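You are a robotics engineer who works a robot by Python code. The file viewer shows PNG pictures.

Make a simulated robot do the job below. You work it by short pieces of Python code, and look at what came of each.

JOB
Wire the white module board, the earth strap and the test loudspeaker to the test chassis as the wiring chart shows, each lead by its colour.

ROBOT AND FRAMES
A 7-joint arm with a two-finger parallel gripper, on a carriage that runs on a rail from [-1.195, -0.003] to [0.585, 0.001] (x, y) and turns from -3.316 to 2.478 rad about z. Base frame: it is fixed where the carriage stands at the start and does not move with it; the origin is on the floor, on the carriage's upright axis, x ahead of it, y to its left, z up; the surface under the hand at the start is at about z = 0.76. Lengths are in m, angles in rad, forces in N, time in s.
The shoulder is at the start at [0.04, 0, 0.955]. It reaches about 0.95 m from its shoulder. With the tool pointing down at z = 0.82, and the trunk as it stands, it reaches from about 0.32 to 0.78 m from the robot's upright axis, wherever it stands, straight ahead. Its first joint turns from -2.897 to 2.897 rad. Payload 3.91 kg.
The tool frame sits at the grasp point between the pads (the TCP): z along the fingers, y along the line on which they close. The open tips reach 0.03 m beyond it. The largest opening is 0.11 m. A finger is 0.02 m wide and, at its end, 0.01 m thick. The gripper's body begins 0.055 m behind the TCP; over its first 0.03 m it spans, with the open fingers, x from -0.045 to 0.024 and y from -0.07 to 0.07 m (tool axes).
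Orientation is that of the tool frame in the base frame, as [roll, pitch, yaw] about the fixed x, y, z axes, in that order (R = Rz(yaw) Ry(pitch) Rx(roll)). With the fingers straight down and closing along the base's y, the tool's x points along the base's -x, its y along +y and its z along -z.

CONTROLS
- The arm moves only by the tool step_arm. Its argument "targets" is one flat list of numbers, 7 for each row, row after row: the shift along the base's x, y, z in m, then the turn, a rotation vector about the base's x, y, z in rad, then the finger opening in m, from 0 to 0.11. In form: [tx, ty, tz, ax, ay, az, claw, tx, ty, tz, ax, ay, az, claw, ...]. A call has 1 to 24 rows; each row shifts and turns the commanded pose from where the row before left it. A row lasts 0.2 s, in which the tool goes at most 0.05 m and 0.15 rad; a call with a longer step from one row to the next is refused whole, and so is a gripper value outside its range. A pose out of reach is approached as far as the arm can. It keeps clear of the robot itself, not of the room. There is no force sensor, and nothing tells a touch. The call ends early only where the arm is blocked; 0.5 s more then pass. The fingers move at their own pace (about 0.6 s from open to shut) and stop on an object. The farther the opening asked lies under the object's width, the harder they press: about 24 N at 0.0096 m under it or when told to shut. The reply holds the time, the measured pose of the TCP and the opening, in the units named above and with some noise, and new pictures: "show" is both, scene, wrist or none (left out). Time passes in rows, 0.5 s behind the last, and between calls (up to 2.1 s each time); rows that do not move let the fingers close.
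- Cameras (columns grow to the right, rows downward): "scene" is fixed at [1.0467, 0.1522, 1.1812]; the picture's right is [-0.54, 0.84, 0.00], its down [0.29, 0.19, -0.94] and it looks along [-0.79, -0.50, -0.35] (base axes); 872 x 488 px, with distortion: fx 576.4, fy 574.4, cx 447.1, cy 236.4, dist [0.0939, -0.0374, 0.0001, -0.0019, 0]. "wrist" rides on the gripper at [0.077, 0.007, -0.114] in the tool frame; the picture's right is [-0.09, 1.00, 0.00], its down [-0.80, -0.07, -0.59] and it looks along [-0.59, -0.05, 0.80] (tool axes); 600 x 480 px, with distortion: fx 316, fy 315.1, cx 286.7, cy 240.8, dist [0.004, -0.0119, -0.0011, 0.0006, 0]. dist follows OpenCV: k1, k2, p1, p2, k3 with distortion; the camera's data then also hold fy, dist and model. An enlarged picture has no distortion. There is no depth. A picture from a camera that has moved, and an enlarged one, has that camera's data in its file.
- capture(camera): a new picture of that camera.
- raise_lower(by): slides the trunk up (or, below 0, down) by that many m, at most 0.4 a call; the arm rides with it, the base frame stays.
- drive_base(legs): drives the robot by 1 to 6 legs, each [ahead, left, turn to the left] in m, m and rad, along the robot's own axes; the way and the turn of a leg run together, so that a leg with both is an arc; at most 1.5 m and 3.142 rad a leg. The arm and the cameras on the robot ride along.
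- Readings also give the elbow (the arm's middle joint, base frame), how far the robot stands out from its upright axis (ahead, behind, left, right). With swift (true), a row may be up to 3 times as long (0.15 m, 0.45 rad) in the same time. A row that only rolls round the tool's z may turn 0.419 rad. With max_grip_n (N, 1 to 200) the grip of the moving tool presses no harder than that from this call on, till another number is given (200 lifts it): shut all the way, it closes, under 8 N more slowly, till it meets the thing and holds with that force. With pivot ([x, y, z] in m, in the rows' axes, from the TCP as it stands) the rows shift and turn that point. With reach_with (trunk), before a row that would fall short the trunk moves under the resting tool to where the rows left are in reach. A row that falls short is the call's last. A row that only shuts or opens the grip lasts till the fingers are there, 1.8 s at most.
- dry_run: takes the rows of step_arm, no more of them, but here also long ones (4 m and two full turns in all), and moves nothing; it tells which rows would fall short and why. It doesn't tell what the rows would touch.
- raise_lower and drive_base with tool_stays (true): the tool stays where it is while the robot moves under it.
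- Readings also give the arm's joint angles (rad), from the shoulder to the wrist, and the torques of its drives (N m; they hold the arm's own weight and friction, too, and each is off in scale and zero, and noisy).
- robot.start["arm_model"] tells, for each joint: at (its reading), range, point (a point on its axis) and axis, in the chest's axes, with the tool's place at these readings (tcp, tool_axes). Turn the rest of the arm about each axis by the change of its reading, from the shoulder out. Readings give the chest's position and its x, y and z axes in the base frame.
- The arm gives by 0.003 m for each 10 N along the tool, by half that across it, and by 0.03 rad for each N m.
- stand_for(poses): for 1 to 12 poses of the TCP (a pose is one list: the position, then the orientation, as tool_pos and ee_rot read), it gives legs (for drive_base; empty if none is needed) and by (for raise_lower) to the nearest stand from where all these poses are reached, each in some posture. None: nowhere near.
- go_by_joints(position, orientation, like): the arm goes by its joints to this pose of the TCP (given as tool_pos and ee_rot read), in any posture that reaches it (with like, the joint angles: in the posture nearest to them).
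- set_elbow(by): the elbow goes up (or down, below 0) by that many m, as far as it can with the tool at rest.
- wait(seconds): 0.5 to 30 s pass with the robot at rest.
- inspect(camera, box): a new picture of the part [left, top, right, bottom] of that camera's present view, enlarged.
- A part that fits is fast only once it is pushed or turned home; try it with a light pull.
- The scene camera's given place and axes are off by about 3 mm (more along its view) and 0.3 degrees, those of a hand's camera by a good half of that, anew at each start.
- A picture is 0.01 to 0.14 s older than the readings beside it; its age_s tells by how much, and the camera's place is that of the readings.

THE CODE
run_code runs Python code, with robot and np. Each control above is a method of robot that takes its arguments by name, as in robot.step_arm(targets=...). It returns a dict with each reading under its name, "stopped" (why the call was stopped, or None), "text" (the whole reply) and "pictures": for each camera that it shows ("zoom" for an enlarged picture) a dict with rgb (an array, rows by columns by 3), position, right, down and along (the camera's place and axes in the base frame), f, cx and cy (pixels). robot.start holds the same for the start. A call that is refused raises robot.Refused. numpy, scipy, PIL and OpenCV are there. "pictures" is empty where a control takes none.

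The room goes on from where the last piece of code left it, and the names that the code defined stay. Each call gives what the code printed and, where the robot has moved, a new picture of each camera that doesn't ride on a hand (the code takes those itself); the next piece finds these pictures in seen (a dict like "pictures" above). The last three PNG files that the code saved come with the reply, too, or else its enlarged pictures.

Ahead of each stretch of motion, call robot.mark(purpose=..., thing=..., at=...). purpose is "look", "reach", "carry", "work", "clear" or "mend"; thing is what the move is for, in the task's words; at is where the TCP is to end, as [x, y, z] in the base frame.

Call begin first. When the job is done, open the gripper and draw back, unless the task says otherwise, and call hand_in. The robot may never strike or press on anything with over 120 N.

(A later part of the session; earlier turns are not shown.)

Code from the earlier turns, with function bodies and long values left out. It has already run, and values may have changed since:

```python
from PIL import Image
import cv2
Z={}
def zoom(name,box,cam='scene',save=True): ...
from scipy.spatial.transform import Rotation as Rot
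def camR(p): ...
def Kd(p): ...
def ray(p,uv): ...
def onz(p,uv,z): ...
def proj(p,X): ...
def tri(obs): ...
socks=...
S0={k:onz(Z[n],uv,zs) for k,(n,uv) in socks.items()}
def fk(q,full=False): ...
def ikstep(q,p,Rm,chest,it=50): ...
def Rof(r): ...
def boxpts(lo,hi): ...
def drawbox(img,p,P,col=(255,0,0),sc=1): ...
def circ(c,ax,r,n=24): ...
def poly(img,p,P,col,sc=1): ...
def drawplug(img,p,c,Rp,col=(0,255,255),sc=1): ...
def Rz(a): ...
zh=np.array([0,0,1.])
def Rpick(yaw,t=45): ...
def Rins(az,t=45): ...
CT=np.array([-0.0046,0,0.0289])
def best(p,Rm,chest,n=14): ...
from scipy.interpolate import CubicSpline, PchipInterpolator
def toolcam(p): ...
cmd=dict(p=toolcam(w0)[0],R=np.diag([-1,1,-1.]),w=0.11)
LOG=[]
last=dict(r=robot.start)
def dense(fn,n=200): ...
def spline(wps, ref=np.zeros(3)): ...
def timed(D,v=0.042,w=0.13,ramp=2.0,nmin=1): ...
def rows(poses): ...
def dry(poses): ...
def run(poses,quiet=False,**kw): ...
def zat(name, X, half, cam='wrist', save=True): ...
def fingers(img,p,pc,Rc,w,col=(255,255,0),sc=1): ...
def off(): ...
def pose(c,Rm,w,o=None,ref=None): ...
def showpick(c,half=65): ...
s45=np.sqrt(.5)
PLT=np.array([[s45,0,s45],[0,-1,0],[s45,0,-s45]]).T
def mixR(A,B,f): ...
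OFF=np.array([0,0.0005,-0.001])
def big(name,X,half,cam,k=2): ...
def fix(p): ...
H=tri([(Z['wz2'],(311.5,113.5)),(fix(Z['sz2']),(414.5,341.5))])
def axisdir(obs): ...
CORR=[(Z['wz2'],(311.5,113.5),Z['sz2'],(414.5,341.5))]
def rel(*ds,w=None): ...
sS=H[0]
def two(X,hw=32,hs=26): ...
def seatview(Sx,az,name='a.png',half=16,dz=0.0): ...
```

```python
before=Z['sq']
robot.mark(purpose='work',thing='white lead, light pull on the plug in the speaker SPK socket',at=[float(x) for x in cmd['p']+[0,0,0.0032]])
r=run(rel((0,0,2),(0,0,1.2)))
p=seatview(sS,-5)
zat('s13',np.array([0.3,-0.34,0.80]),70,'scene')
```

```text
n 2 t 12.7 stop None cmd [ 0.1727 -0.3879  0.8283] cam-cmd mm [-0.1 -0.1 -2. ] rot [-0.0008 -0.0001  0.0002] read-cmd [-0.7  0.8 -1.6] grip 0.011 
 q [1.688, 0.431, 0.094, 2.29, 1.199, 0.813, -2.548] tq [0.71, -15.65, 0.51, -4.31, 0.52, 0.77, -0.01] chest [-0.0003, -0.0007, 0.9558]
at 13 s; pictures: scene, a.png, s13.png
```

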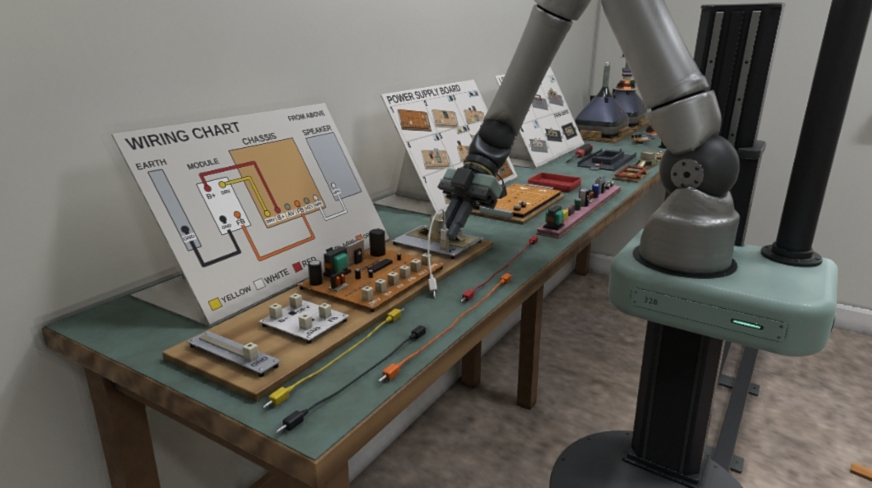

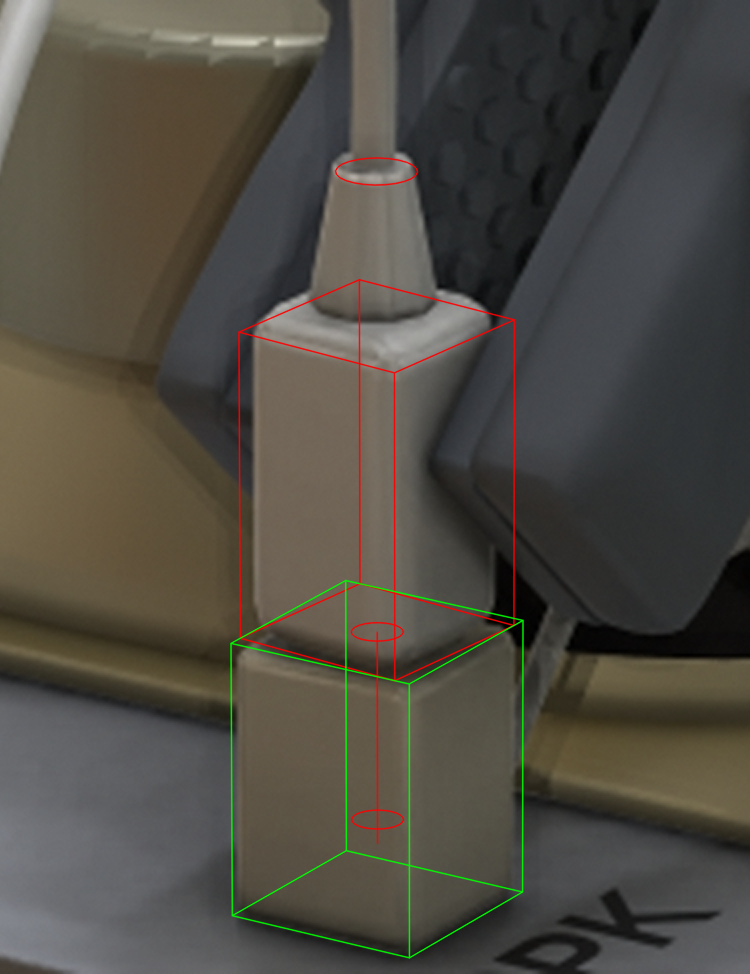

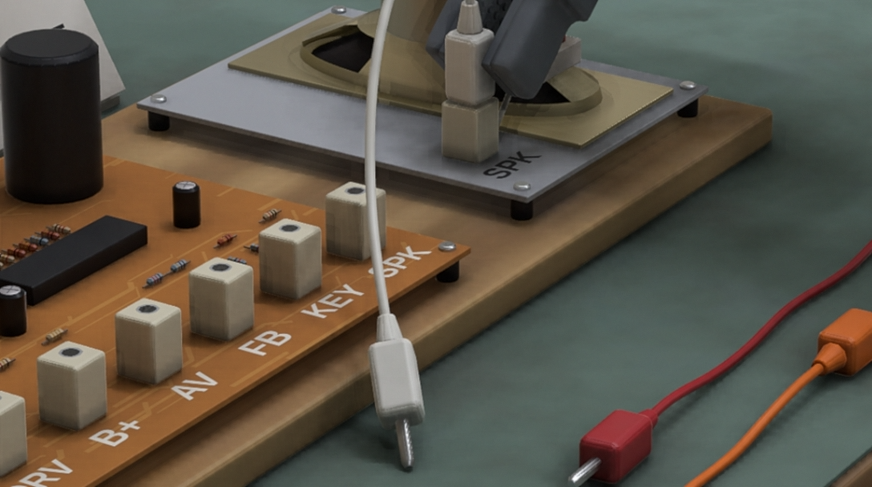

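```python
X=np.array([0.333,-0.32,0.775])
Image.fromarray(last['w']['rgb']).save('c.png')
zat('wz',X,35,'wrist')
zat('sz',X+[0.002,-0.0035,0.004],30,'scene')
```

```text
at 13 s; pictures: c.png, wz.png, sz.png
```

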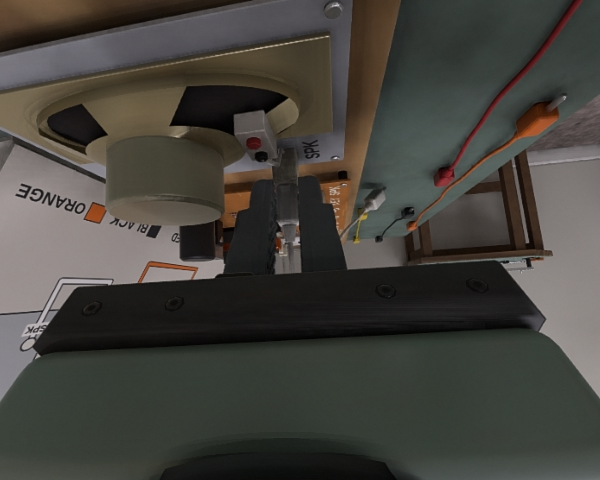

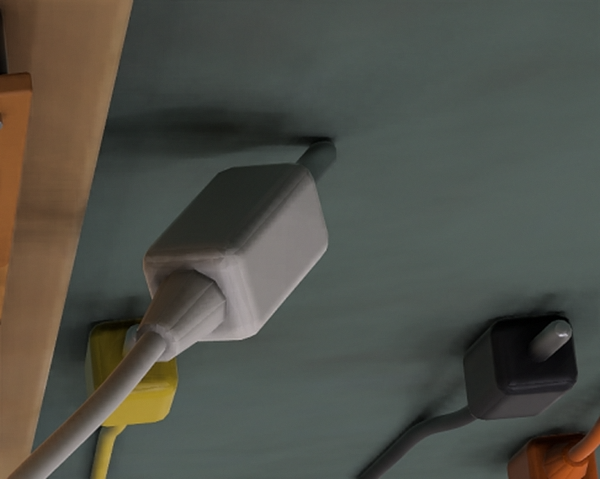

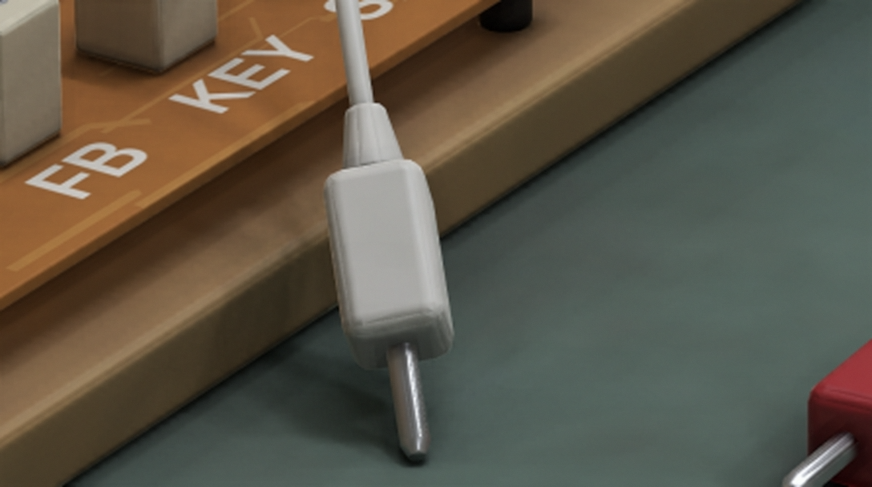

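```python
from scipy.optimize import least_squares
from scipy.spatial import ConvexHull
from scipy.ndimage import map_coordinates, gaussian_filter
def sph(n=60):
    i=np.arange(n)+.5;ph=np.arccos(1-2*i/n);th=np.pi*(1+5**.5)*i
    return np.r_[np.c_[np.cos(th)*np.sin(ph),np.sin(th)*np.sin(ph),np.cos(ph)],np.eye(3),-np.eye(3)]
def mkmodel(L=0.020,W=0.012,rr=0.0018,pin=0.014,pr=0.0015,b0=0.0042,b1=0.0024,bl=0.010):
    body=(boxpts((-L/2+rr,-W/2+rr,-W/2+rr),(L/2-rr,W/2-rr,W/2-rr))[:,None]+rr*sph(120)[None]).reshape(-1,3)
    body=body[ConvexHull(body).vertices];ex=np.array([1.,0,0])
    pinp=np.r_[circ(ex*L/2,ex,pr),circ(ex*(L/2+pin-0.0018),ex,pr),circ(ex*(L/2+pin),ex,0.0008)]
    boot=np.r_[circ(-ex*L/2,ex,b0),circ(-ex*(L/2+bl),ex,b1)]
    return [body,pinp,boot]
MODEL=mkmodel()
def pj(p,X):
    Xc=(X-np.array(p['position']))@p['_R'];return np.c_[p['f']*Xc[:,0]/Xc[:,2]+p['cx'],p['f']*Xc[:,1]/Xc[:,2]+p['cy']]
def sil(p,c,Rp,step=5):
    # points of the model's outline: model coordinates and outward normals in the picture
    if '_R' not in p:p['_R']=camR(p)
    hs=[];out=[]
    for M in MODEL:
        uv=pj(p,M@Rp.T+c);h=ConvexHull(uv);hs.append((M,uv,h))
    for k,(M,uv,h) in enumerate(hs):
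        v=list(h.vertices)+[h.vertices[0]];acc=0
        for a,b in zip(v[:-1],v[1:]):
            e=uv[b]-uv[a];l=np.linalg.norm(e);n=np.array([e[1],-e[0]])/max(l,1e-9)
            while acc<l:
                f=acc/l;u=uv[a]+f*e;acc+=step
                if all((hh.equations[:,:2]@u+hh.equations[:,2]).max()>3 for j,(_,_,hh) in enumerate(hs) if j!=k):
                    out.append(np.r_[M[a]+f*(M[b]-M[a]),u,n,k])
            acc-=l
    return np.array(out)
def fitplug(views,c,Rp,free=(1,1,1,1,1,1),prior=(.003,.003,.003,.3,.3,.3),rngs=(14,9,6,4,3),masks=None):
    c0,R0=c.copy(),Rp.copy()
    for p in views:
        lab=cv2.cvtColor(p['rgb'],cv2.COLOR_RGB2LAB).astype(float);p['_L']=[gaussian_filter(lab[...,i],1.2)*(1 if i==0 else 2) for i in range(3)]
    for rg in rngs:
        obs=[]
        for vi,p in enumerate(views):
            S=sil(p,c,Rp);Hh,Ww=p['rgb'].shape[:2]
            ok=(S[:,3]>3)&(S[:,3]<Ww-3)&(S[:,4]>3)&(S[:,4]<Hh-3)
            if masks and masks[vi]: ok&=masks[vi](S)
            S=S[ok];t=np.arange(-rg-1,rg+1.1,.5)
            U=S[:,None,3:5]+t[None,:,None]*S[:,None,5:7]
            G=np.sqrt(sum(np.gradient(map_coordinates(Lc,[U[...,1],U[...,0]],order=1,mode='nearest'),axis=1)**2 for Lc in p['_L']))
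            G*=np.exp(-0.5*(t/(1.2*rg))**2);i=G.argmax(1);g=G.max(1)
            obs.append((p,S[:,:3],U[np.arange(len(S)),i],S[:,5:7],np.minimum(g/2.0,1)))
        def res(x):
            cc=c+x[:3];RR=Rp@Rot.from_rotvec(x[3:]).as_matrix()
            o=[((pj(p,M@RR.T+cc)-u)*n).sum(1)*w for p,M,u,n,w in obs]
            return np.concatenate(o)
        def res2(x):
            e=res(x);s=max(1.0,rg/4);e=np.sign(e)*s*np.sqrt(np.log1p((e/s)**2))
            return np.r_[e,3*np.r_[c+x[:3]-c0,Rot.from_matrix(R0.T@Rp@Rot.from_rotvec(x[3:]).as_matrix()).as_rotvec()]/np.array(prior)]
        x=least_squares(res2,np.zeros(6),x_scale=[1e-3]*3+[.05]*3,diff_step=None).x
        err=np.median(np.abs(res(x)));c=c+x[:3];Rp=Rp@Rot.from_rotvec(x[3:]).as_matrix()
    return c,Rp,err
def showfit(views,c,Rp,name='a.png'):
    ims=[]
    for p in views:
        img=p['rgb'].copy()
        for s in sil(p,c,Rp,6): cv2.circle(img,(int(round(s[3]*16)),int(round(s[4]*16))),16,(255,0,255),-1,cv2.LINE_AA,4)
        drawbox(img,p,boxpts((-.0095,-.0055,-.0055),(.0095,.0055,.0055))@Rp.T+c,(0,200,255))
        if img.shape[1]>600:
            u=int(np.clip(proj(p,c)[0],300,img.shape[1]-300));img=img[:,u-300:u+300]
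        ims.append(cv2.copyMakeBorder(img,0,490-img.shape[0],0,0,cv2.BORDER_CONSTANT))
    Image.fromarray(np.hstack(ims)).save(name)
def frame(a,roll=0):
    a=a/np.linalg.norm(a);y=np.cross(zh,a);y/=np.linalg.norm(y)
    return np.array([a,y,np.cross(a,y)]).T@Rot.from_euler('x',roll,degrees=True).as_matrix()
def ypr(Rp): return Rot.from_matrix(Rp).as_euler('ZYX',degrees=True).round(1)
V=[Z['wz'],fix(Z['sz'])]
T=tri([(V[0],(327,146)),(V[1],(415,458))]);B=tri([(V[0],(157,342)),(V[1],(363,108))]);print(T,B,np.linalg.norm(T[0]-B[0]))
a=(T[0]-B[0])/np.linalg.norm(T[0]-B[0])
fits=[fitplug(V,(T[0]+B[0])/2-0.002*a,frame(a,ro)) for ro in (-25,0,25)]
for f in fits:print(f[0],ypr(f[1]),f[2])
c2,R2,_=min(fits,key=lambda f:f[2]);showfit(V,c2,R2)
```

```text
(array([ 0.3475, -0.3129,  0.76  ]), [0.28, 0.28]) (array([ 0.321 , -0.3372,  0.7873]), [0.04, 0.04]) 0.04512331432976962
[ 0.3328 -0.3262  0.7749] [42.6 37.   4.6] 0.9319429688644598
[ 0.3328 -0.3262  0.7749] [42.6 37.   4.9] 0.9731520662922428
[ 0.3329 -0.3261  0.7752] [42.3 36.1 12.3] 0.8158050830570316
at 13 s; pictures: a.png
```

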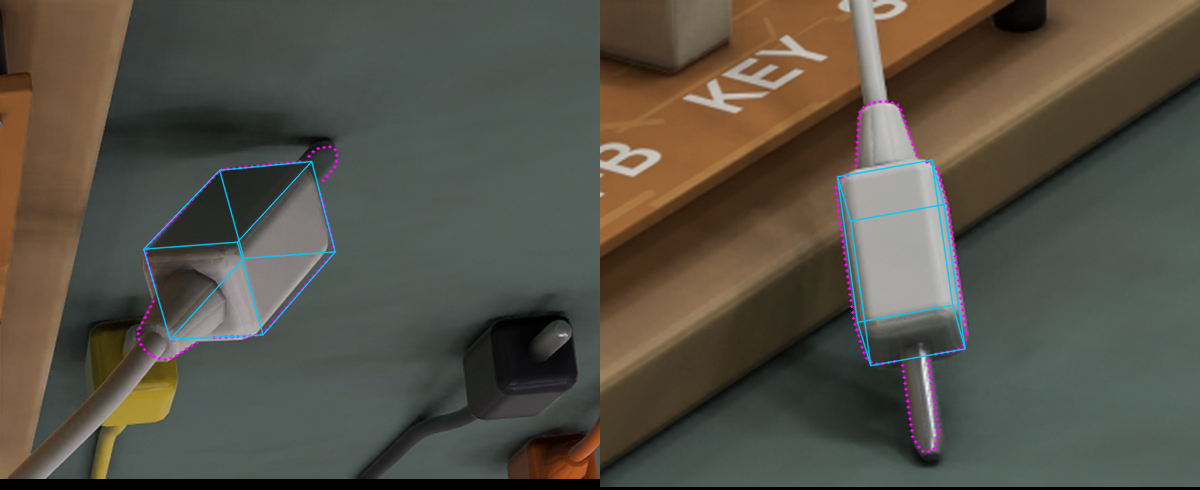

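```python
S={k:v+np.array([-0.0018,0.0036,0]) for k,v in S0.items()};S['sSPK']=sS.copy()
ENV={'table':((-1.2,-0.8,0.7),(0.73,-0.219,0.76)),'wood':((0.093,-0.52,0.76),(0.683,-0.3425,0.772)),
 'chassis':((0.245,-0.51,0.772),(0.468,-0.352,0.7815)),'spkb':((0.105,-0.502,0.772),(0.218,-0.356,0.7815)),'mod':((0.49,-0.468,0.772),(0.573,-0.362,0.7815)),'earth':((0.62,-0.50,0.772),(0.663,-0.357,0.7815)),
 'magnet':((0.126,-0.452,0.78),(0.168,-0.409,0.822)),'term':((0.132,-0.402,0.78),(0.165,-0.387,0.803)),'parts':((0.255,-0.505,0.78),(0.46,-0.455,0.828)),'small':((0.27,-0.455,0.78),(0.45,-0.41,0.802))}
for k,v in S.items(): ENV[k]=(tuple(v-[.0065,.0065,.018]),tuple(v+[.0065,.0065,0]))
def addplug(k): v=S[k];ENV['plug '+k]=(tuple(v-[.007,.007,0]),tuple(v+[.007,.007,.03]))
addplug('sSPK')
CAB={}
def surf(lo,hi,st=0.003):
    g=[np.linspace(l,h,max(2,int(np.ceil((h-l)/st))+1)) for l,h in zip(lo,hi)]
    P=np.stack(np.meshgrid(*g,indexing='ij'),-1).reshape(-1,3)
    return P[((np.abs(P-lo)<1e-9)|(np.abs(P-hi)<1e-9)).any(1)]
HB={'rail':surf((-.016,-.058,-.075),(.016,.058,-.055),.006),'body':surf((-.024,-.055,-.105),(.024,.055,-.075),.006),'box':surf((-.045,-.016,-.097),(-.02,.016,-.058),.006),'flange':surf((-.032,-.032,-.16),(.032,.032,-.105),.008),'wrist':surf((-.045,-.05,-.25),(.045,.05,-.16),.012),'cam':surf((.06,-.01,-.142),(.102,.024,-.104),.006)}
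FG=np.r_[surf((-.01,0,.005),(.01,.01,.03)),surf((-.01,0,-.055),(.01,.0145,.005))]
def handpts(p,Rm,w):
    w=max(w,0.011);d=dict(HB);d['f+']=FG+[0,w/2,0];d['f-']=(FG+[0,w/2,0])*[1,-1,1]
    return {k:v@Rm.T+p for k,v in d.items()}
def sdbox(P,lo,hi):
    q=np.maximum(np.array(lo)-P,P-np.array(hi));return np.linalg.norm(np.maximum(q,0),axis=1)+np.minimum(q.max(1),0)
from scipy.spatial import cKDTree
def clear(poses,thr=0.008,skip=(),extra=None):
    best={}
    for i,(p,Rm,w) in enumerate(poses):
        hp=handpts(p+OFF,Rm,w)
        if extra is not None: hp['plug']=extra@Rm.T+p+OFF
        for hk,P in hp.items():
            ds={k:sdbox(P,*b).min() for k,b in ENV.items() if k not in skip}
            ds['chart']=((P[(P[:,0]>0.165)&(P[:,0]<0.61)&(P[:,2]<1.03)]-[0,-0.539,0.762])@[0,0.87,0.49]).min(initial=1)
            for k,C in CAB.items():
                if k not in skip: ds['cable '+k]=cKDTree(C).query(P)[0].min()-0.0015
            for k,d in ds.items():
                if d<thr and d<best.get((hk,k),(1,))[0]:best[(hk,k)]=(d,i)
    print('near:',{k:(round(float(v[0])*1e3,1),v[1]) for k,v in best.items()})
def qpath(poses,show=True):
    q=np.array(last['r']['joint angles']);ch=np.array(last['r']['chest position']);Q=[]
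    for p,Rm,w in poses:
        q,e=ikstep(q,p,Rm,ch);Q.append(np.r_[q,e])
    Q=np.array(Q)
    if show: print('q end',Q[-1,:7].round(2),'min',Q[:,:7].min(0).round(2),'max',Q[:,:7].max(0).round(2),'maxstep',np.abs(np.diff(Q[:,:7],axis=0)).max().round(2),'err',Q[:,7].max().round(4))
    return Q
def Rgrasp(Rp,t=45):
    a,u=Rp[:,0],Rp[:,2];t=np.radians(t);z=a*np.sin(t)-u*np.cos(t);x=a*np.cos(t)+u*np.sin(t);return np.array([x,np.cross(z,x),z]).T
# the white lead's arch, from both cameras
zat('s14',np.array([0.27,-0.36,0.83]),90,'scene')
R2=frame(R2[:,0],8)
RG=Rgrasp(R2);OFF=np.array([0,0.0004,-0.0008])
for w in (0.018,0.022): clear([pose(c2,RG,w)])
```

```text
near: {('f+', 'wood'): (-0.9, 0), ('f+', 'chassis'): (6.0, 0)}
near: {('f+', 'wood'): (-1.1, 0), ('f+', 'chassis'): (4.4, 0)}
at 13 s; pictures: s14.png
```

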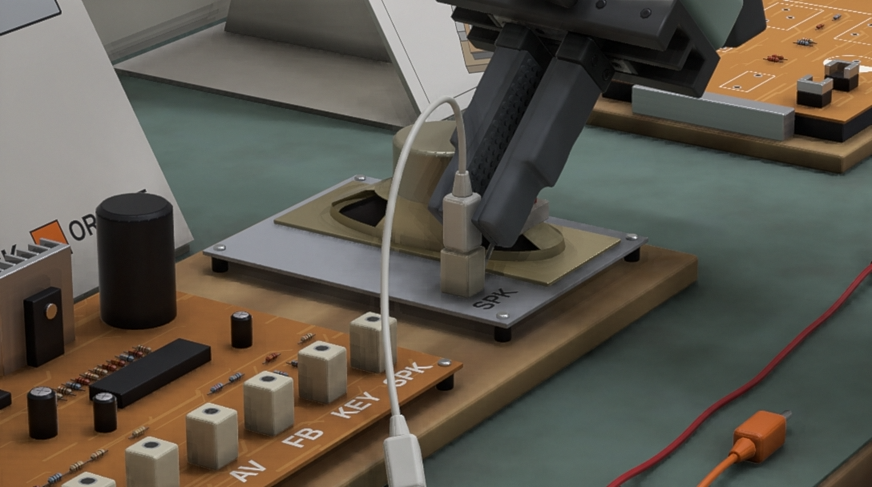

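```python
def onplane(p,uv,A,B):
    n=np.cross(B-A,zh);o,v=ray(p,uv);return o+v*((A-o)@n)/(v@n)
def densify(P,st=0.003):
    P=np.array(P);d=np.r_[0,np.cumsum(np.linalg.norm(np.diff(P,axis=0),axis=1))];return CubicSpline(d,P)(np.arange(0,d[-1],st))
p=fix(Z['s14'])
arch=np.array([onplane(p,u,sS,B[0]) for u in [(462,172),(461,125),(447,99),(415,130),(393,195),(386,270),(389,350),(396,415)]]);print(arch)
CAB['white']=densify(arch)
for ro in (0,4,8):
  for dy in (0,0.002):
    RG=Rgrasp(frame(R2[:,0],ro));print(ro,dy,end=' ');clear([pose(c2+dy*R2[:,1],RG,0.019)],skip=('white',))
RG=Rgrasp(frame(R2[:,0],4))
c0=cmd['p']+cmd['R']@CT;R0=cmd['R']
def yawtilt(R0,R1,f,turn):
    # turn about the upright by f*turn and tilt the rest of the way evenly
    Rb=Rz(-np.radians(turn))@R1;return Rz(np.radians(turn)*f)@mixR(R0,Rb,f)
def spline2(pts,Rf,wf,ref=None):
    ref=CT if ref is None else ref
    P=np.array([cmd['p']+cmd['R']@ref]+[np.array(x,float)-OFF for x in pts]);d=np.r_[0,np.cumsum(np.linalg.norm(np.diff(P,axis=0),axis=1))];d/=d[-1]
    fp=PchipInterpolator(d,P);out=[]
    for u in np.linspace(0,1,240):
        Rm=Rf(u);out.append((fp(u)-Rm@ref,Rm,float(wf(u))))
    return out,d
def ss(u,a,b): x=np.clip((u-a)/(b-a),0,1);return 0.5*x+0.5*x*x*(3-2*x)
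pre=c2+0.001*R2[:,1]-RG[:,2]*0.028
D,d=spline2([c0-R0[:,2]*0.035,(0.195,-0.345,0.862),(0.28,-0.305,0.855),pre+[0,0.004,0.02],pre],lambda u:yawtilt(R0,RG,ss(u,0.1,0.95),-133),lambda u:0.024)
print(d)
P=[(cmd['p']-[0,0,0.0012],cmd['R'],0.024)]+timed(D,w=0.142)
print(len(P));clear(P);Q=qpath(P);r=dry(P)
```

```text
[[ 0.1991 -0.3889  0.8304]
 [ 0.201  -0.3881  0.8499]
 [ 0.2284 -0.3765  0.8695]
 [ 0.2861 -0.352   0.8781]
 [ 0.3226 -0.3366  0.8684]
 [ 0.3347 -0.3314  0.8468]
 [ 0.3315 -0.3328  0.8168]
 [ 0.3216 -0.337   0.7882]]
0 0 near: {('f+', 'wood'): (1.2, 0), ('f+', 'chassis'): (7.2, 0)}
0 0.002 near: {('f+', 'wood'): (1.5, 0)}
4 0 near: {('f+', 'wood'): (0.1, 0), ('f+', 'chassis'): (6.4, 0)}
4 0.002 near: {('f+', 'wood'): (0.4, 0), ('f+', 'chassis'): (8.0, 0)}
8 0 near: {('f+', 'wood'): (-0.9, 0), ('f+', 'chassis'): (5.6, 0)}
8 0.002 near: {('f+', 'wood'): (-0.3, 0), ('f+', 'chassis'): (7.2, 0)}
[0.     0.1325 0.3387 0.6899 0.924  1.    ]
23
near: {('f+', 'sSPK'): (6.2, 0), ('f+', 'plug sSPK'): (4.4, 0), ('f-', 'magnet'): (-3.2, 0), ('f-', 'sSPK'): (6.0, 0), ('f-', 'plug sSPK'): (4.7, 0), ('f+', 'cable white'): (-0.3, 19), ('f-', 'cable white'): (5.2, 22), ('rail', 'cable white'): (7.4, 22), ('box', 'cable white'): (3.7, 22)}
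q end [ 1.37  0.48  0.55  2.02 -0.13  0.77  1.68] min [ 1.37 -0.04  0.06  2.01 -0.4   0.22 -2.55] max [1.71 0.48 0.65 2.56 1.25 0.86 1.68] maxstep 0.7 err 0.0
every row is in reach
at 13 s; pictures: scene
```

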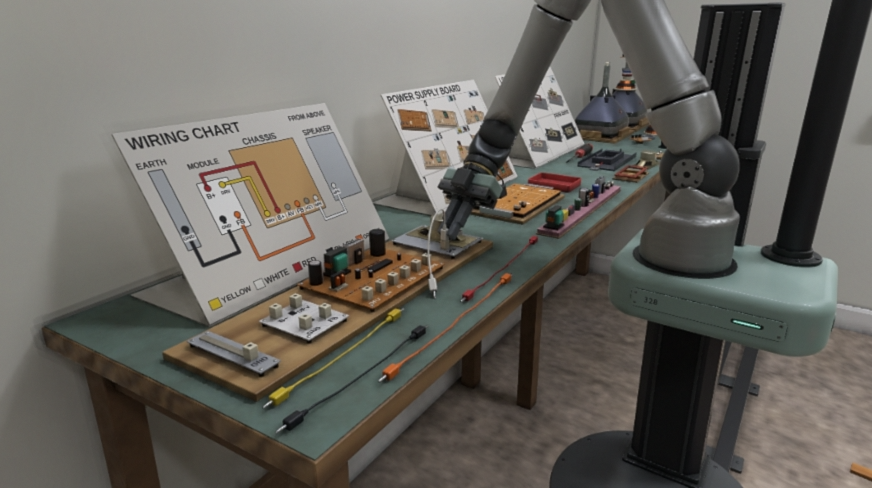

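```python
def onx(p,uv,x):
    o,v=ray(p,uv);return o+v*(x-o[0])/v[0]
arch=np.array([onx(p,u,x) for u,x in [((462,172),.198),((461,125),.201),((447,99),.218),((415,130),.25),((393,195),.275),((386,270),.293),((389,350),.309),((396,415),.321)]]);print(arch,np.linalg.norm(np.diff(arch,axis=0),axis=1).sum())
CAB['white']=densify(arch)
ENV['magnet']=((0.128,-0.450,0.78),(0.166,-0.413,0.822))
def swingroll(R0,R1,sign=None):
    z0,z1=R0[:,2],R1[:,2];ax=np.cross(z0,z1);ang=np.arctan2(np.linalg.norm(ax),z0@z1);ax=ax/max(np.linalg.norm(ax),1e-9)*ang
    Rm=Rot.from_rotvec(ax).as_matrix()@R0;ph=Rot.from_matrix(Rm.T@R1).as_rotvec()[2]
    if sign is not None and ph*sign<0: ph+=sign*2*np.pi
    print('swing',round(np.degrees(ang)),'roll',round(np.degrees(ph)))
    return lambda f,g=None:Rot.from_rotvec(ax*f).as_matrix()@R0@Rz(ph*(f if g is None else g))
RG=Rgrasp(frame(R2[:,0],2));F=swingroll(R0,RG,+1)
pre=c2+0.001*R2[:,1]-RG[:,2]*0.026
D,d=spline2([c0-R0[:,2]*0.035,(0.195,-0.348,0.862),(0.28,-0.305,0.852),pre+[0.002,0.006,0.018],pre],lambda u:F(ss(u,0.08,0.75),ss(u,0.1,0.92)),lambda u:0.021)
P=[(cmd['p']-[0,0,0.0012],cmd['R'],0.021)]+timed(D,w=0.142)
print(len(P));clear(P);Q=qpath(P);r=dry(P)
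```

```text
[[ 0.198  -0.3896  0.8299]
 [ 0.201  -0.3881  0.8499]
 [ 0.218  -0.3832  0.8656]
 [ 0.25   -0.3762  0.8637]
 [ 0.275  -0.369   0.8478]
 [ 0.293  -0.36    0.8272]
 [ 0.309  -0.3482  0.8053]
 [ 0.321  -0.3374  0.7879]] 0.1893338061905196
swing 41 roll 137
22
near: {('f+', 'sSPK'): (4.8, 0), ('f+', 'plug sSPK'): (2.9, 0), ('f-', 'magnet'): (1.1, 0), ('f-', 'sSPK'): (4.8, 0), ('f-', 'plug sSPK'): (3.3, 0)}
q end [ 0.85  0.42 -0.08  2.04  0.27  0.74  1.29] min [ 0.84  0.13 -0.08  2.04  0.22  0.73 -2.55] max [1.7  0.43 0.1  2.33 1.2  0.87 1.31] maxstep 0.24 err 0.0
every row is in reach
at 13 s; pictures: scene
```

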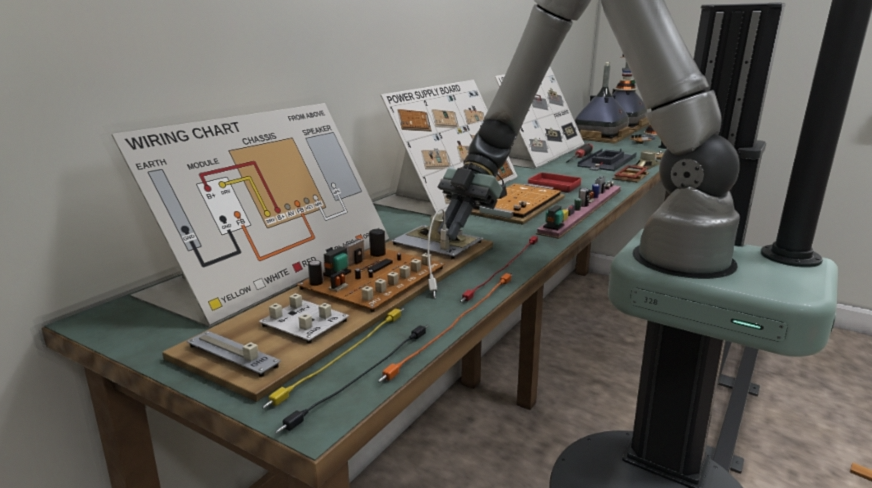

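```python
def release(thing,w=0.021,back=0.035,relax=-0.0012):
    p0=cmd['p']+[0,0,relax];z=cmd['R'][:,2]
    robot.mark(purpose='clear',thing=thing,at=[float(x) for x in p0-z*back])
    return run([(p0,cmd['R'],w)]+[(p0-z*back*f,cmd['R'],w) for f in (0.15,0.55,1.0)])
r=release('white lead, left plug')
R0=cmd['R'];F=swingroll(R0,RG,+1)
D,d=spline2([(0.195,-0.348,0.862),(0.28,-0.305,0.852),pre+[0.002,0.006,0.018],pre],lambda u:F(ss(u,0.0,0.72),ss(u,0.0,0.92)),lambda u:0.021)
P=timed(D,w=0.142);clear(P)
robot.mark(purpose='reach',thing='white lead, right plug',at=[float(x) for x in c2-RG@CT])
r=run(P)
def look(c,Rp,hw=60,hs=32,scene=True,**kw):
    V=[zat('wz',c,hw,'wrist',save=False)]
    if scene: V.append(fix(zat('sz',c+[0.002,-0.0035,0],hs,'scene',save=False)))
    c,Rp,e=fitplug(V,c,Rp,**kw);showfit(V,c,Rp);pc,Rc=toolcam(V[0])
    print('plug',c,ypr(Rp),'err',round(e,2),'in tool mm',((Rc.T@(c-pc)-CT)*1e3).round(1),'rel ypr',ypr((Rc@PLT).T@Rp));return c,Rp
PLT=np.array([[s45,0,s45],[0,-1,0],[s45,0,-s45]]).T
print(np.linalg.det(PLT),ypr(RG@PLT))
c2,R2=look(c2,R2,rngs=(25,16,9,6,4))
Image.fromarray(last['w']['rgb']).save('b.png')
```

```text
n 4 t 13.9 stop None cmd [ 0.1481 -0.3857  0.8518] cam-cmd mm [-0.1  0.4 -0.2] rot [-0.0009  0.0007 -0.0003] read-cmd [-0.8  1.  -0.5] grip 0.021 
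 q [1.716, 0.365, 0.052, 2.288, 1.112, 0.883, -2.491] tq [0.63, -12.68, 0.3, -4.44, 0.47, 0.44, -0.07] chest [-0.0004, -0.0007, 0.9559]
swing 41 roll 137
near: {}
n 21 t 18.5 stop None cmd [ 0.3304 -0.3295  0.831 ] cam-cmd mm [-0.7  1.2 -1.6] rot [-0.0016 -0.0028 -0.001 ] read-cmd [-0.8  1.6 -0.8] grip 0.021 
 q [0.864, 0.415, -0.07, 2.044, 0.276, 0.742, 1.29] tq [0.57, -15.6, -0.5, -5.18, 0.26, -0.01, -0.14] chest [-0.0004, -0.0006, 0.9562]
1.0 [42.3 36.1  2. ]
plug [ 0.3343 -0.3251  0.775 ] [43.8 39.9 13.7] err 1.23 in tool mm [ 1.6  2.1 25.6] rel ypr [ 1.1  3.9 10.9]
at 19 s; pictures: scene, a.png, b.png
```

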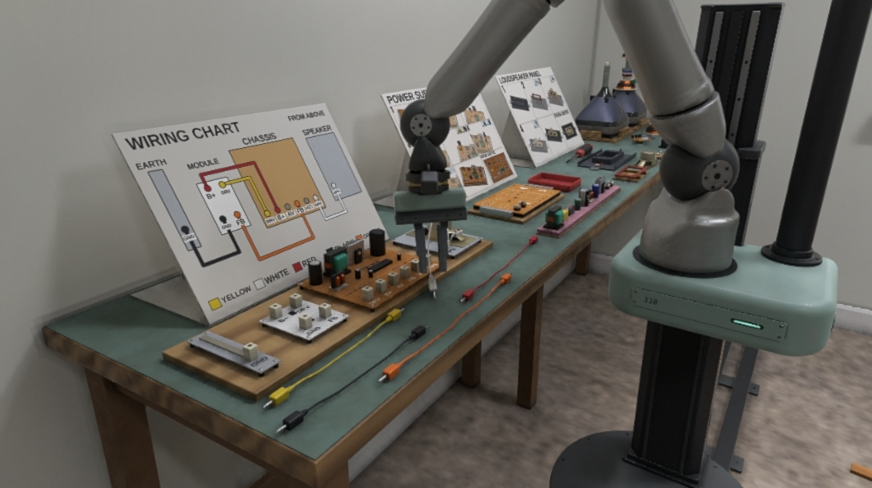

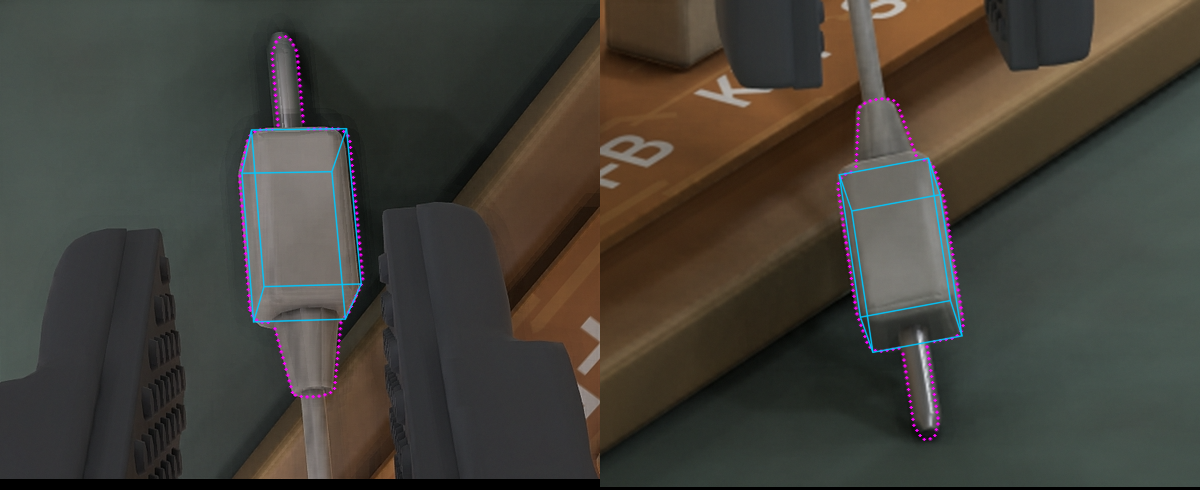

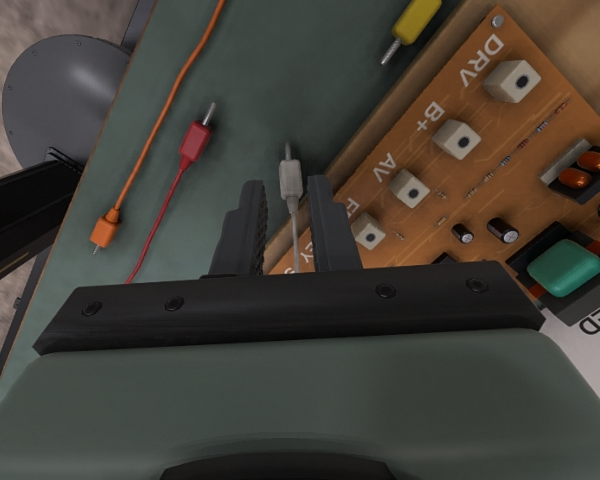

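```python
OBS={}
def findhole(p,X,rad=40):
    # centre of the dark disc nearest the expected place
    u=proj(p,X);g=cv2.GaussianBlur(cv2.cvtColor(p['rgb'],cv2.COLOR_RGB2GRAY).astype(np.float32),(0,0),1.2)
    rp=np.linalg.norm(proj(p,X+0.002*np.array(p['right']))-u)
    yy,xx=np.mgrid[:g.shape[0],:g.shape[1]];win=np.hypot(xx-u[0],yy-u[1])<max(rad,2.6*rp)
    lo=np.percentile(g[win],1.0);hi=np.percentile(g[win],75)
    n,lab,st,cen=cv2.connectedComponentsWithStats(((g<lo+0.3*(hi-lo))&win).astype(np.uint8))
    ok=[i for i in range(1,n) if 0.5*rp*rp<st[i,4]<6*rp*rp]
    if not ok:return None
    return cen[min(ok,key=lambda i:np.linalg.norm(cen[i]-u))]
def noteholes(keys):
    ims=[]
    for k in keys:
        p=zat('h',S[k],30,'wrist',save=False);u=findhole(p,S[k])
        if u is None: print(k,'none');continue
        X=onz(p,u,0.7994);OBS.setdefault(k,[]).append(({a:b for a,b in p.items() if a!='rgb'},u));print(k,X,((X-S[k])*1e3).round(1))
        img=p['rgb'].copy();cv2.drawMarker(img,tuple(np.round(u).astype(int)),(255,0,0),cv2.MARKER_CROSS,20,2);ims.append(cv2.resize(img,None,fx=.4,fy=.4))
    if ims: Image.fromarray(np.hstack(ims)).save('c.png')
noteholes(['cDRV','cB','cAV','cFB'])
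zat('yel',np.array([0.436,-0.327,0.766]),50,'wrist',save=False);zat('red',np.array([0.32,-0.268,0.766]),50,'wrist',save=False)
Rg=cmd['R'];tg=cmd['p']+Rg@np.array([0.0008,0.0008,0.0255])
p0=cmd['p'].copy()
r=run([(p0+(tg-p0)*f,Rg,0.02) for f in (0.25,0.7,0.95,1)]+[(tg,Rg,0)])
def inhand(scene=True,rngs=(20,12,8,5,3),c=None,Rp=None):
    pc,Rc=toolcam(last['w']);c=pc+Rc@CT if c is None else c;Rp=Rc@PLT if Rp is None else Rp
    return look(c,Rp,scene=scene,rngs=rngs,prior=(.002,.002,.002,.03,.1,.03))
c,Rp=inhand()
```

```text
cDRV [ 0.4344 -0.3751  0.7994] [-2.4  1.3 -0.1]
cB [ 0.4027 -0.3751  0.7994] [-2.   1.4 -0.1]
cAV [ 0.3716 -0.3751  0.7994] [-1.4  1.7 -0.1]
cFB [ 0.3404 -0.3752  0.7994] [-0.7  1.1 -0.1]
n 5 t 20.0 stop None cmd [ 0.334  -0.3264  0.8059] cam-cmd mm [-1.   1.7 -0.8] rot [ 0.0018 -0.0031 -0.0011] read-cmd [-1.3  0.9 -1.7] grip 0.0109 
 q [0.86, 0.463, -0.061, 2.058, 0.297, 0.681, 1.274] tq [0.71, -15.19, -0.62, -4.96, 0.21, 0.01, -0.1] chest [-0.0004, -0.0006, 0.9562]
plug [ 0.3343 -0.3229  0.7751] [42.  36.5  1.4] err 0.82 in tool mm [2.  0.3 1. ] rel ypr [-0.2  0.6 -0.4]
at 20 s; pictures: scene, c.png, a.png
```

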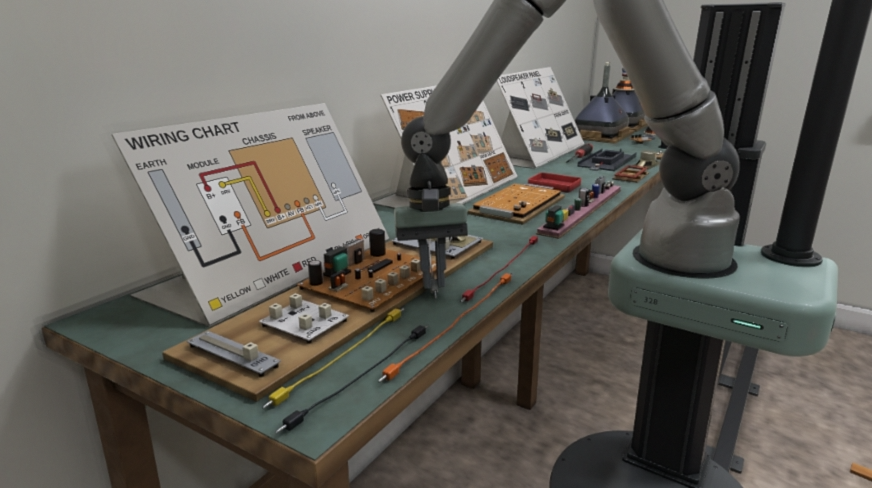

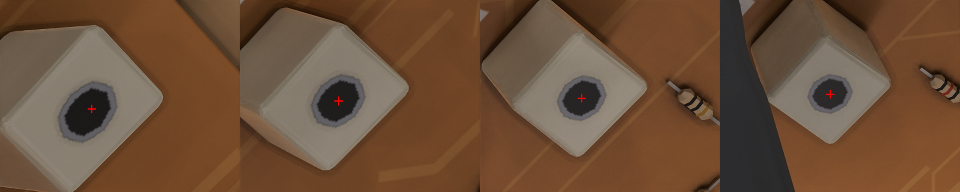

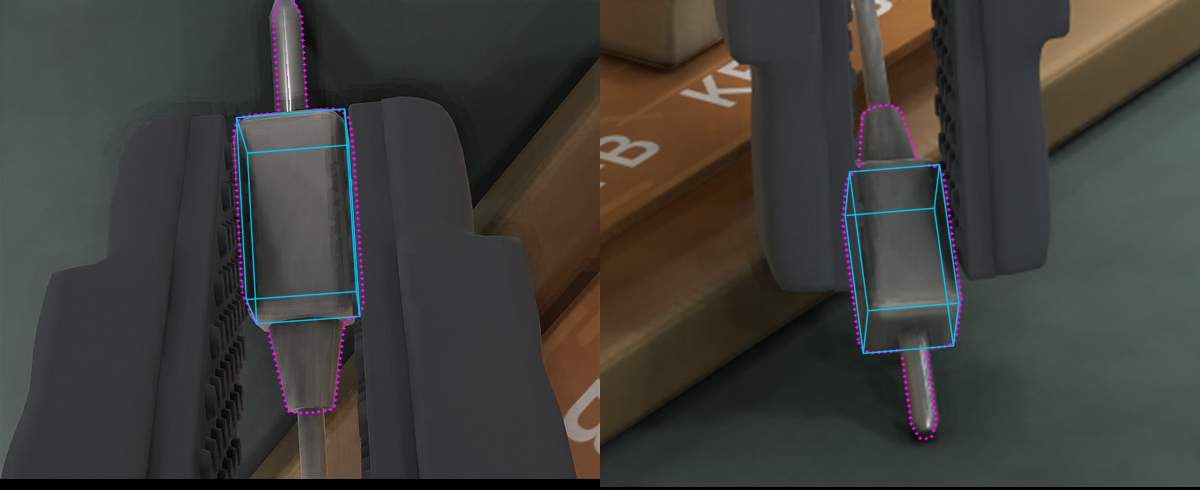

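```python
S['cSPK']=np.array([0.2772,-0.3757,0.7994])
for k,x in [('cFB',0.3405),('cAV',0.3722),('cB',0.4039),('cDRV',0.4356)]: S[k]=np.array([x,-0.3755,0.7994])
OFF=np.array([-0.0005,0.001,-0.0008])
def held(dc):
    C=CT+np.array(dc)*1e-3;return C,np.concatenate(MODEL)[::6]@PLT.T+C
CH,PP=held((1.8,0,1.2))
RI=Rins(-180);R0=cmd['R'];tg=S['cSPK']+[0,0,0.024+0.005]
D,d=spline2([(0.331,-0.326,0.80),(0.30,-0.352,0.836),tg],lambda u:mixR(R0,RI,ss(u,0.08,0.95)),lambda u:0,CH)
P=timed(D);clear(P,skip=('white',),extra=PP);Q=qpath(P);r=dry(P)
if 'every row' in r['text']:
    robot.mark(purpose='carry',thing='white lead, right plug to the chassis SPK socket',at=[float(x) for x in S['cSPK']+[0,0,0.01]-RI@CH])
    r=run(P)
    two(S['cSPK']+[0,0,0.008],36)
```

```text
near: {('plug', 'cSPK'): (4.9, 11)}
q end [ 0.38  0.76 -0.51  1.66 -0.23  1.34  2.39] min [ 0.37  0.43 -0.51  1.66 -0.23  0.71  1.29] max [ 0.85  0.76 -0.07  2.05  0.28  1.34  2.39] maxstep 0.18 err 0.0
every row is in reach
n 12 t 22.8 stop None cmd [ 0.301  -0.3767  0.8485] cam-cmd mm [-1.2 -0.5 -0.2] rot [ 0.0024 -0.0027  0.0034] read-cmd [-1.8  0.2 -0.1] grip 0.0109 
 q [0.391, 0.757, -0.506, 1.669, -0.239, 1.332, 2.391] tq [0.31, -19.46, -3.64, -4.8, -0.47, 0.32, -0.17] chest [0.0005, 0.0006, 0.9562]
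at 23 s; pictures: scene, a.png, b.png
```

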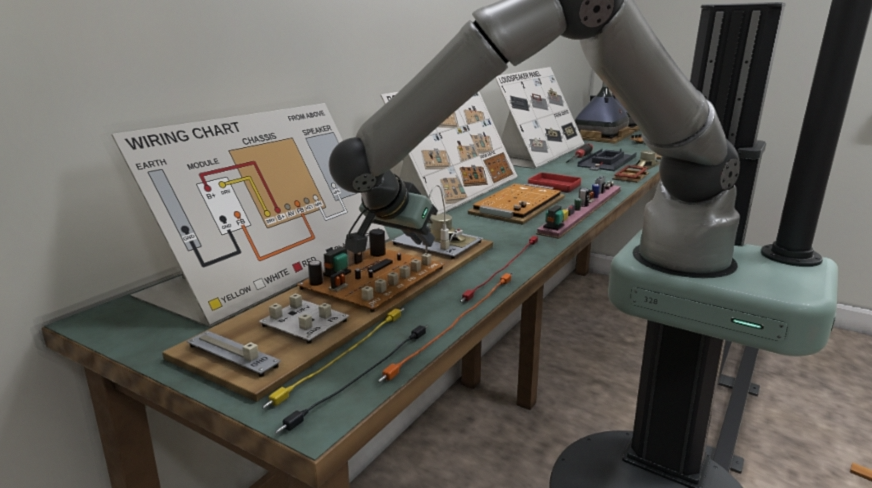

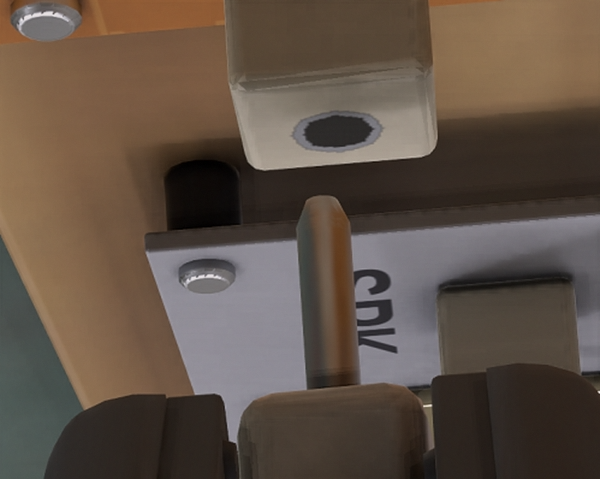

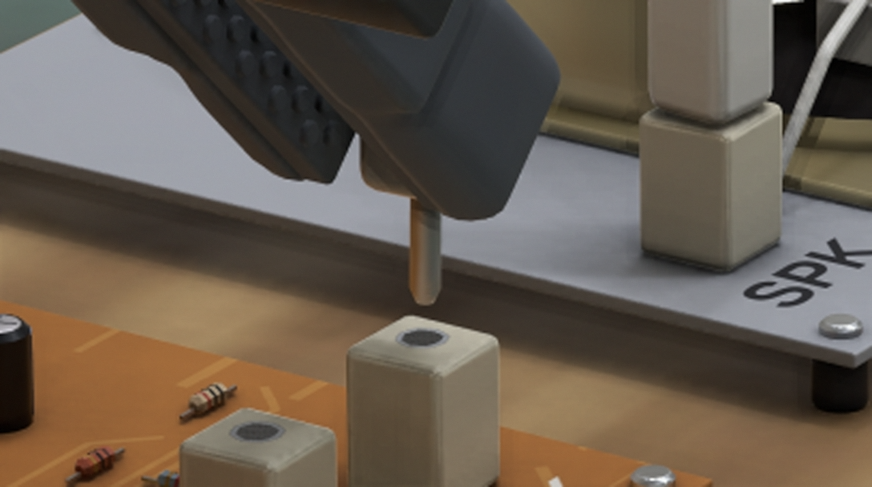

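```python
def offs(k,tw,ts,hw=None,hs=None):
    a,b=Z['wz'],fix(Z['sz'])
    hw=findhole(a,S[k]) if hw is None else hw;hs=findhole(b,S[k],25) if hs is None else hs
    H=tri([(a,hw),(b,hs)]);T=tri([(a,tw),(b,ts)]);d=(T[0]-H[0])*1e3
    pc,Rc=toolcam(a);print('hole px',np.round(hw,1),np.round(hs,1),'H',H,'T',T,'\n tip-hole mm',d.round(2),'tip in tool',Rc.T@(T[0]-pc))
    CORR.append(({x:y for x,y in a.items() if x!='rgb'},hw,{x:y for x,y in Z['sz'].items() if x!='rgb'},hs));return d,H[0]
d,Hh=offs('cSPK',(321.5,200.5),(425.5,302))
```

```text
hole px [337.2 130.9] [421.4 337.8] H (array([ 0.2748, -0.3785,  0.7988]), [0.44, 0.44]) T (array([ 0.2757, -0.3772,  0.8038]), [0.5, 0.5]) 
 tip-hole mm [0.94 1.27 4.99] tip in tool [0.0143 0.     0.0485]
at 23 s; pictures: none, as the robot has not moved
```

```python
def insert(thing,d,over=2.3,pull=1.2):
    dx,dy,h=d;tot=14.0+over
    robot.mark(purpose='work',thing=thing,at=[float(x) for x in cmd['p']-np.array([dx,dy,h+14])*1e-3])
    pre=[(-0.8*dx,-0.8*dy,-0.35*h),(-0.2*dx,-0.2*dy,-0.4*h),(0,0,-0.25*h-1.5)]
    rest=tot-1.5
    r=run(rel(*pre,(0,0,-0.3*rest),(0,0,-0.33*rest),(0,0,-0.25*rest),(0,0,-0.12*rest)))
    if r['stopped']:return r
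    return r
def pull(thing,over=2.3,net=1.2):
    robot.mark(purpose='work',thing=thing,at=[float(x) for x in cmd['p']+[0,0,(over+net)*1e-3]])
    return run(rel((0,0,over),(0,0,net)))
def seatq(k):
    # socket point on the scene camera's ray through the hole, for overlays
    n,uv=socks[k];return onz(fix(Z[n]),uv,0.7994)
r=insert('white lead, press plug into the chassis SPK socket',d)
p=seatview(seatq('cSPK'),-180,'a.png')
zat('wz',S['cSPK']+[0,0,0.008],45)
```

```text
n 7 t 24.5 stop None cmd [ 0.3    -0.378   0.8272] cam-cmd mm [-1.2  0.6  1.9] rot [0.0007 0.0035 0.0026] read-cmd [-1.3  0.2  1. ] grip 0.0109 
 q [0.396, 0.796, -0.501, 1.667, -0.229, 1.304, 2.4] tq [0.27, -15.97, -2.83, -4.35, 0.34, -0.37, -0.04] chest [0.0005, 0.0009, 0.9563]
at 24 s; pictures: scene, a.png, wz.png
```

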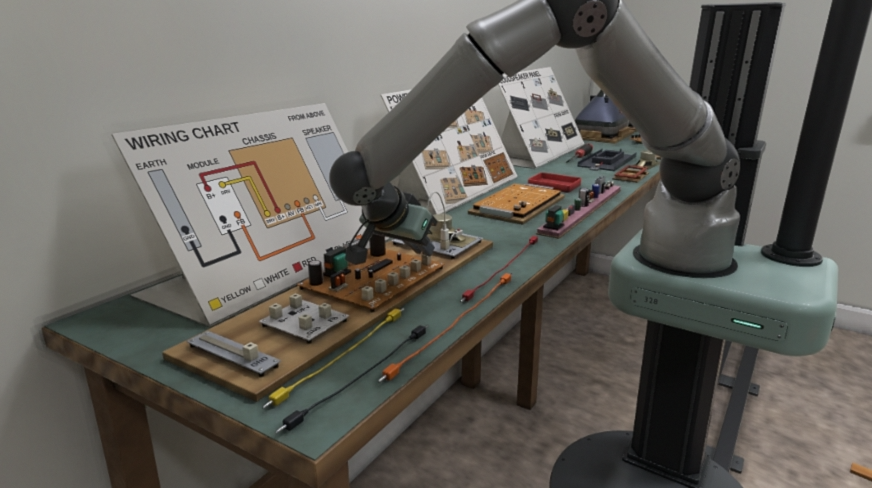

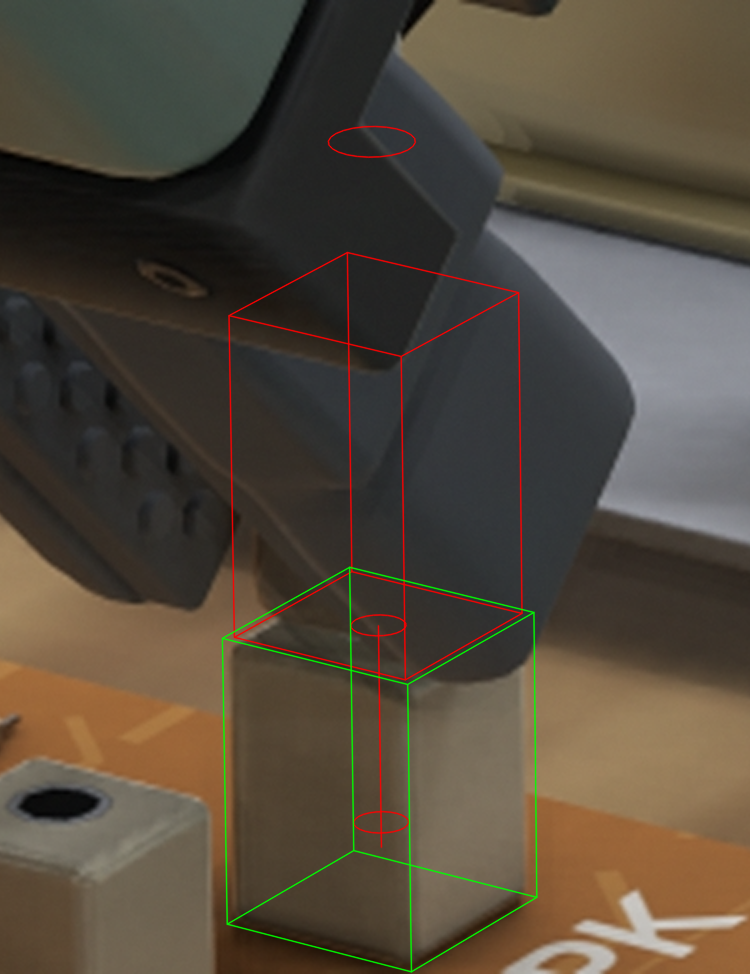

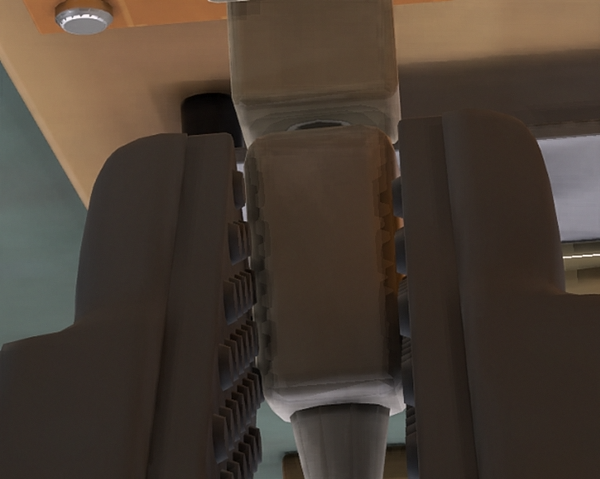

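```python
g0=zat('g0',S['cSPK']+[0,0,0.003],28,save=False)
r=run(rel((0,0,-1.8),(0,0,-1.2)))
g1=zat('g1_',S['cSPK']+[0,0,0.003],28,save=False)
Image.fromarray(np.hstack([g0['rgb'],g1['rgb']])).save('b.png')
p=seatview(seatq('cSPK'),-180,'a.png')
p=seatview(sS,-5,'c.png')
```

```text
n 2 t 24.9 stop None cmd [ 0.3    -0.378   0.8242] cam-cmd mm [-0.5  0.4  4.1] rot [0.     0.0085 0.0026] read-cmd [-1.2  0.2  3.9] grip 0.0109 
 q [0.394, 0.799, -0.503, 1.665, -0.23, 1.307, 2.4] tq [0.4, -13.93, -1.9, -3.58, 0.92, -1.0, -0.08] chest [0.0003, 0.001, 0.9564]
at 25 s; pictures: scene, b.png, a.png, c.png
```

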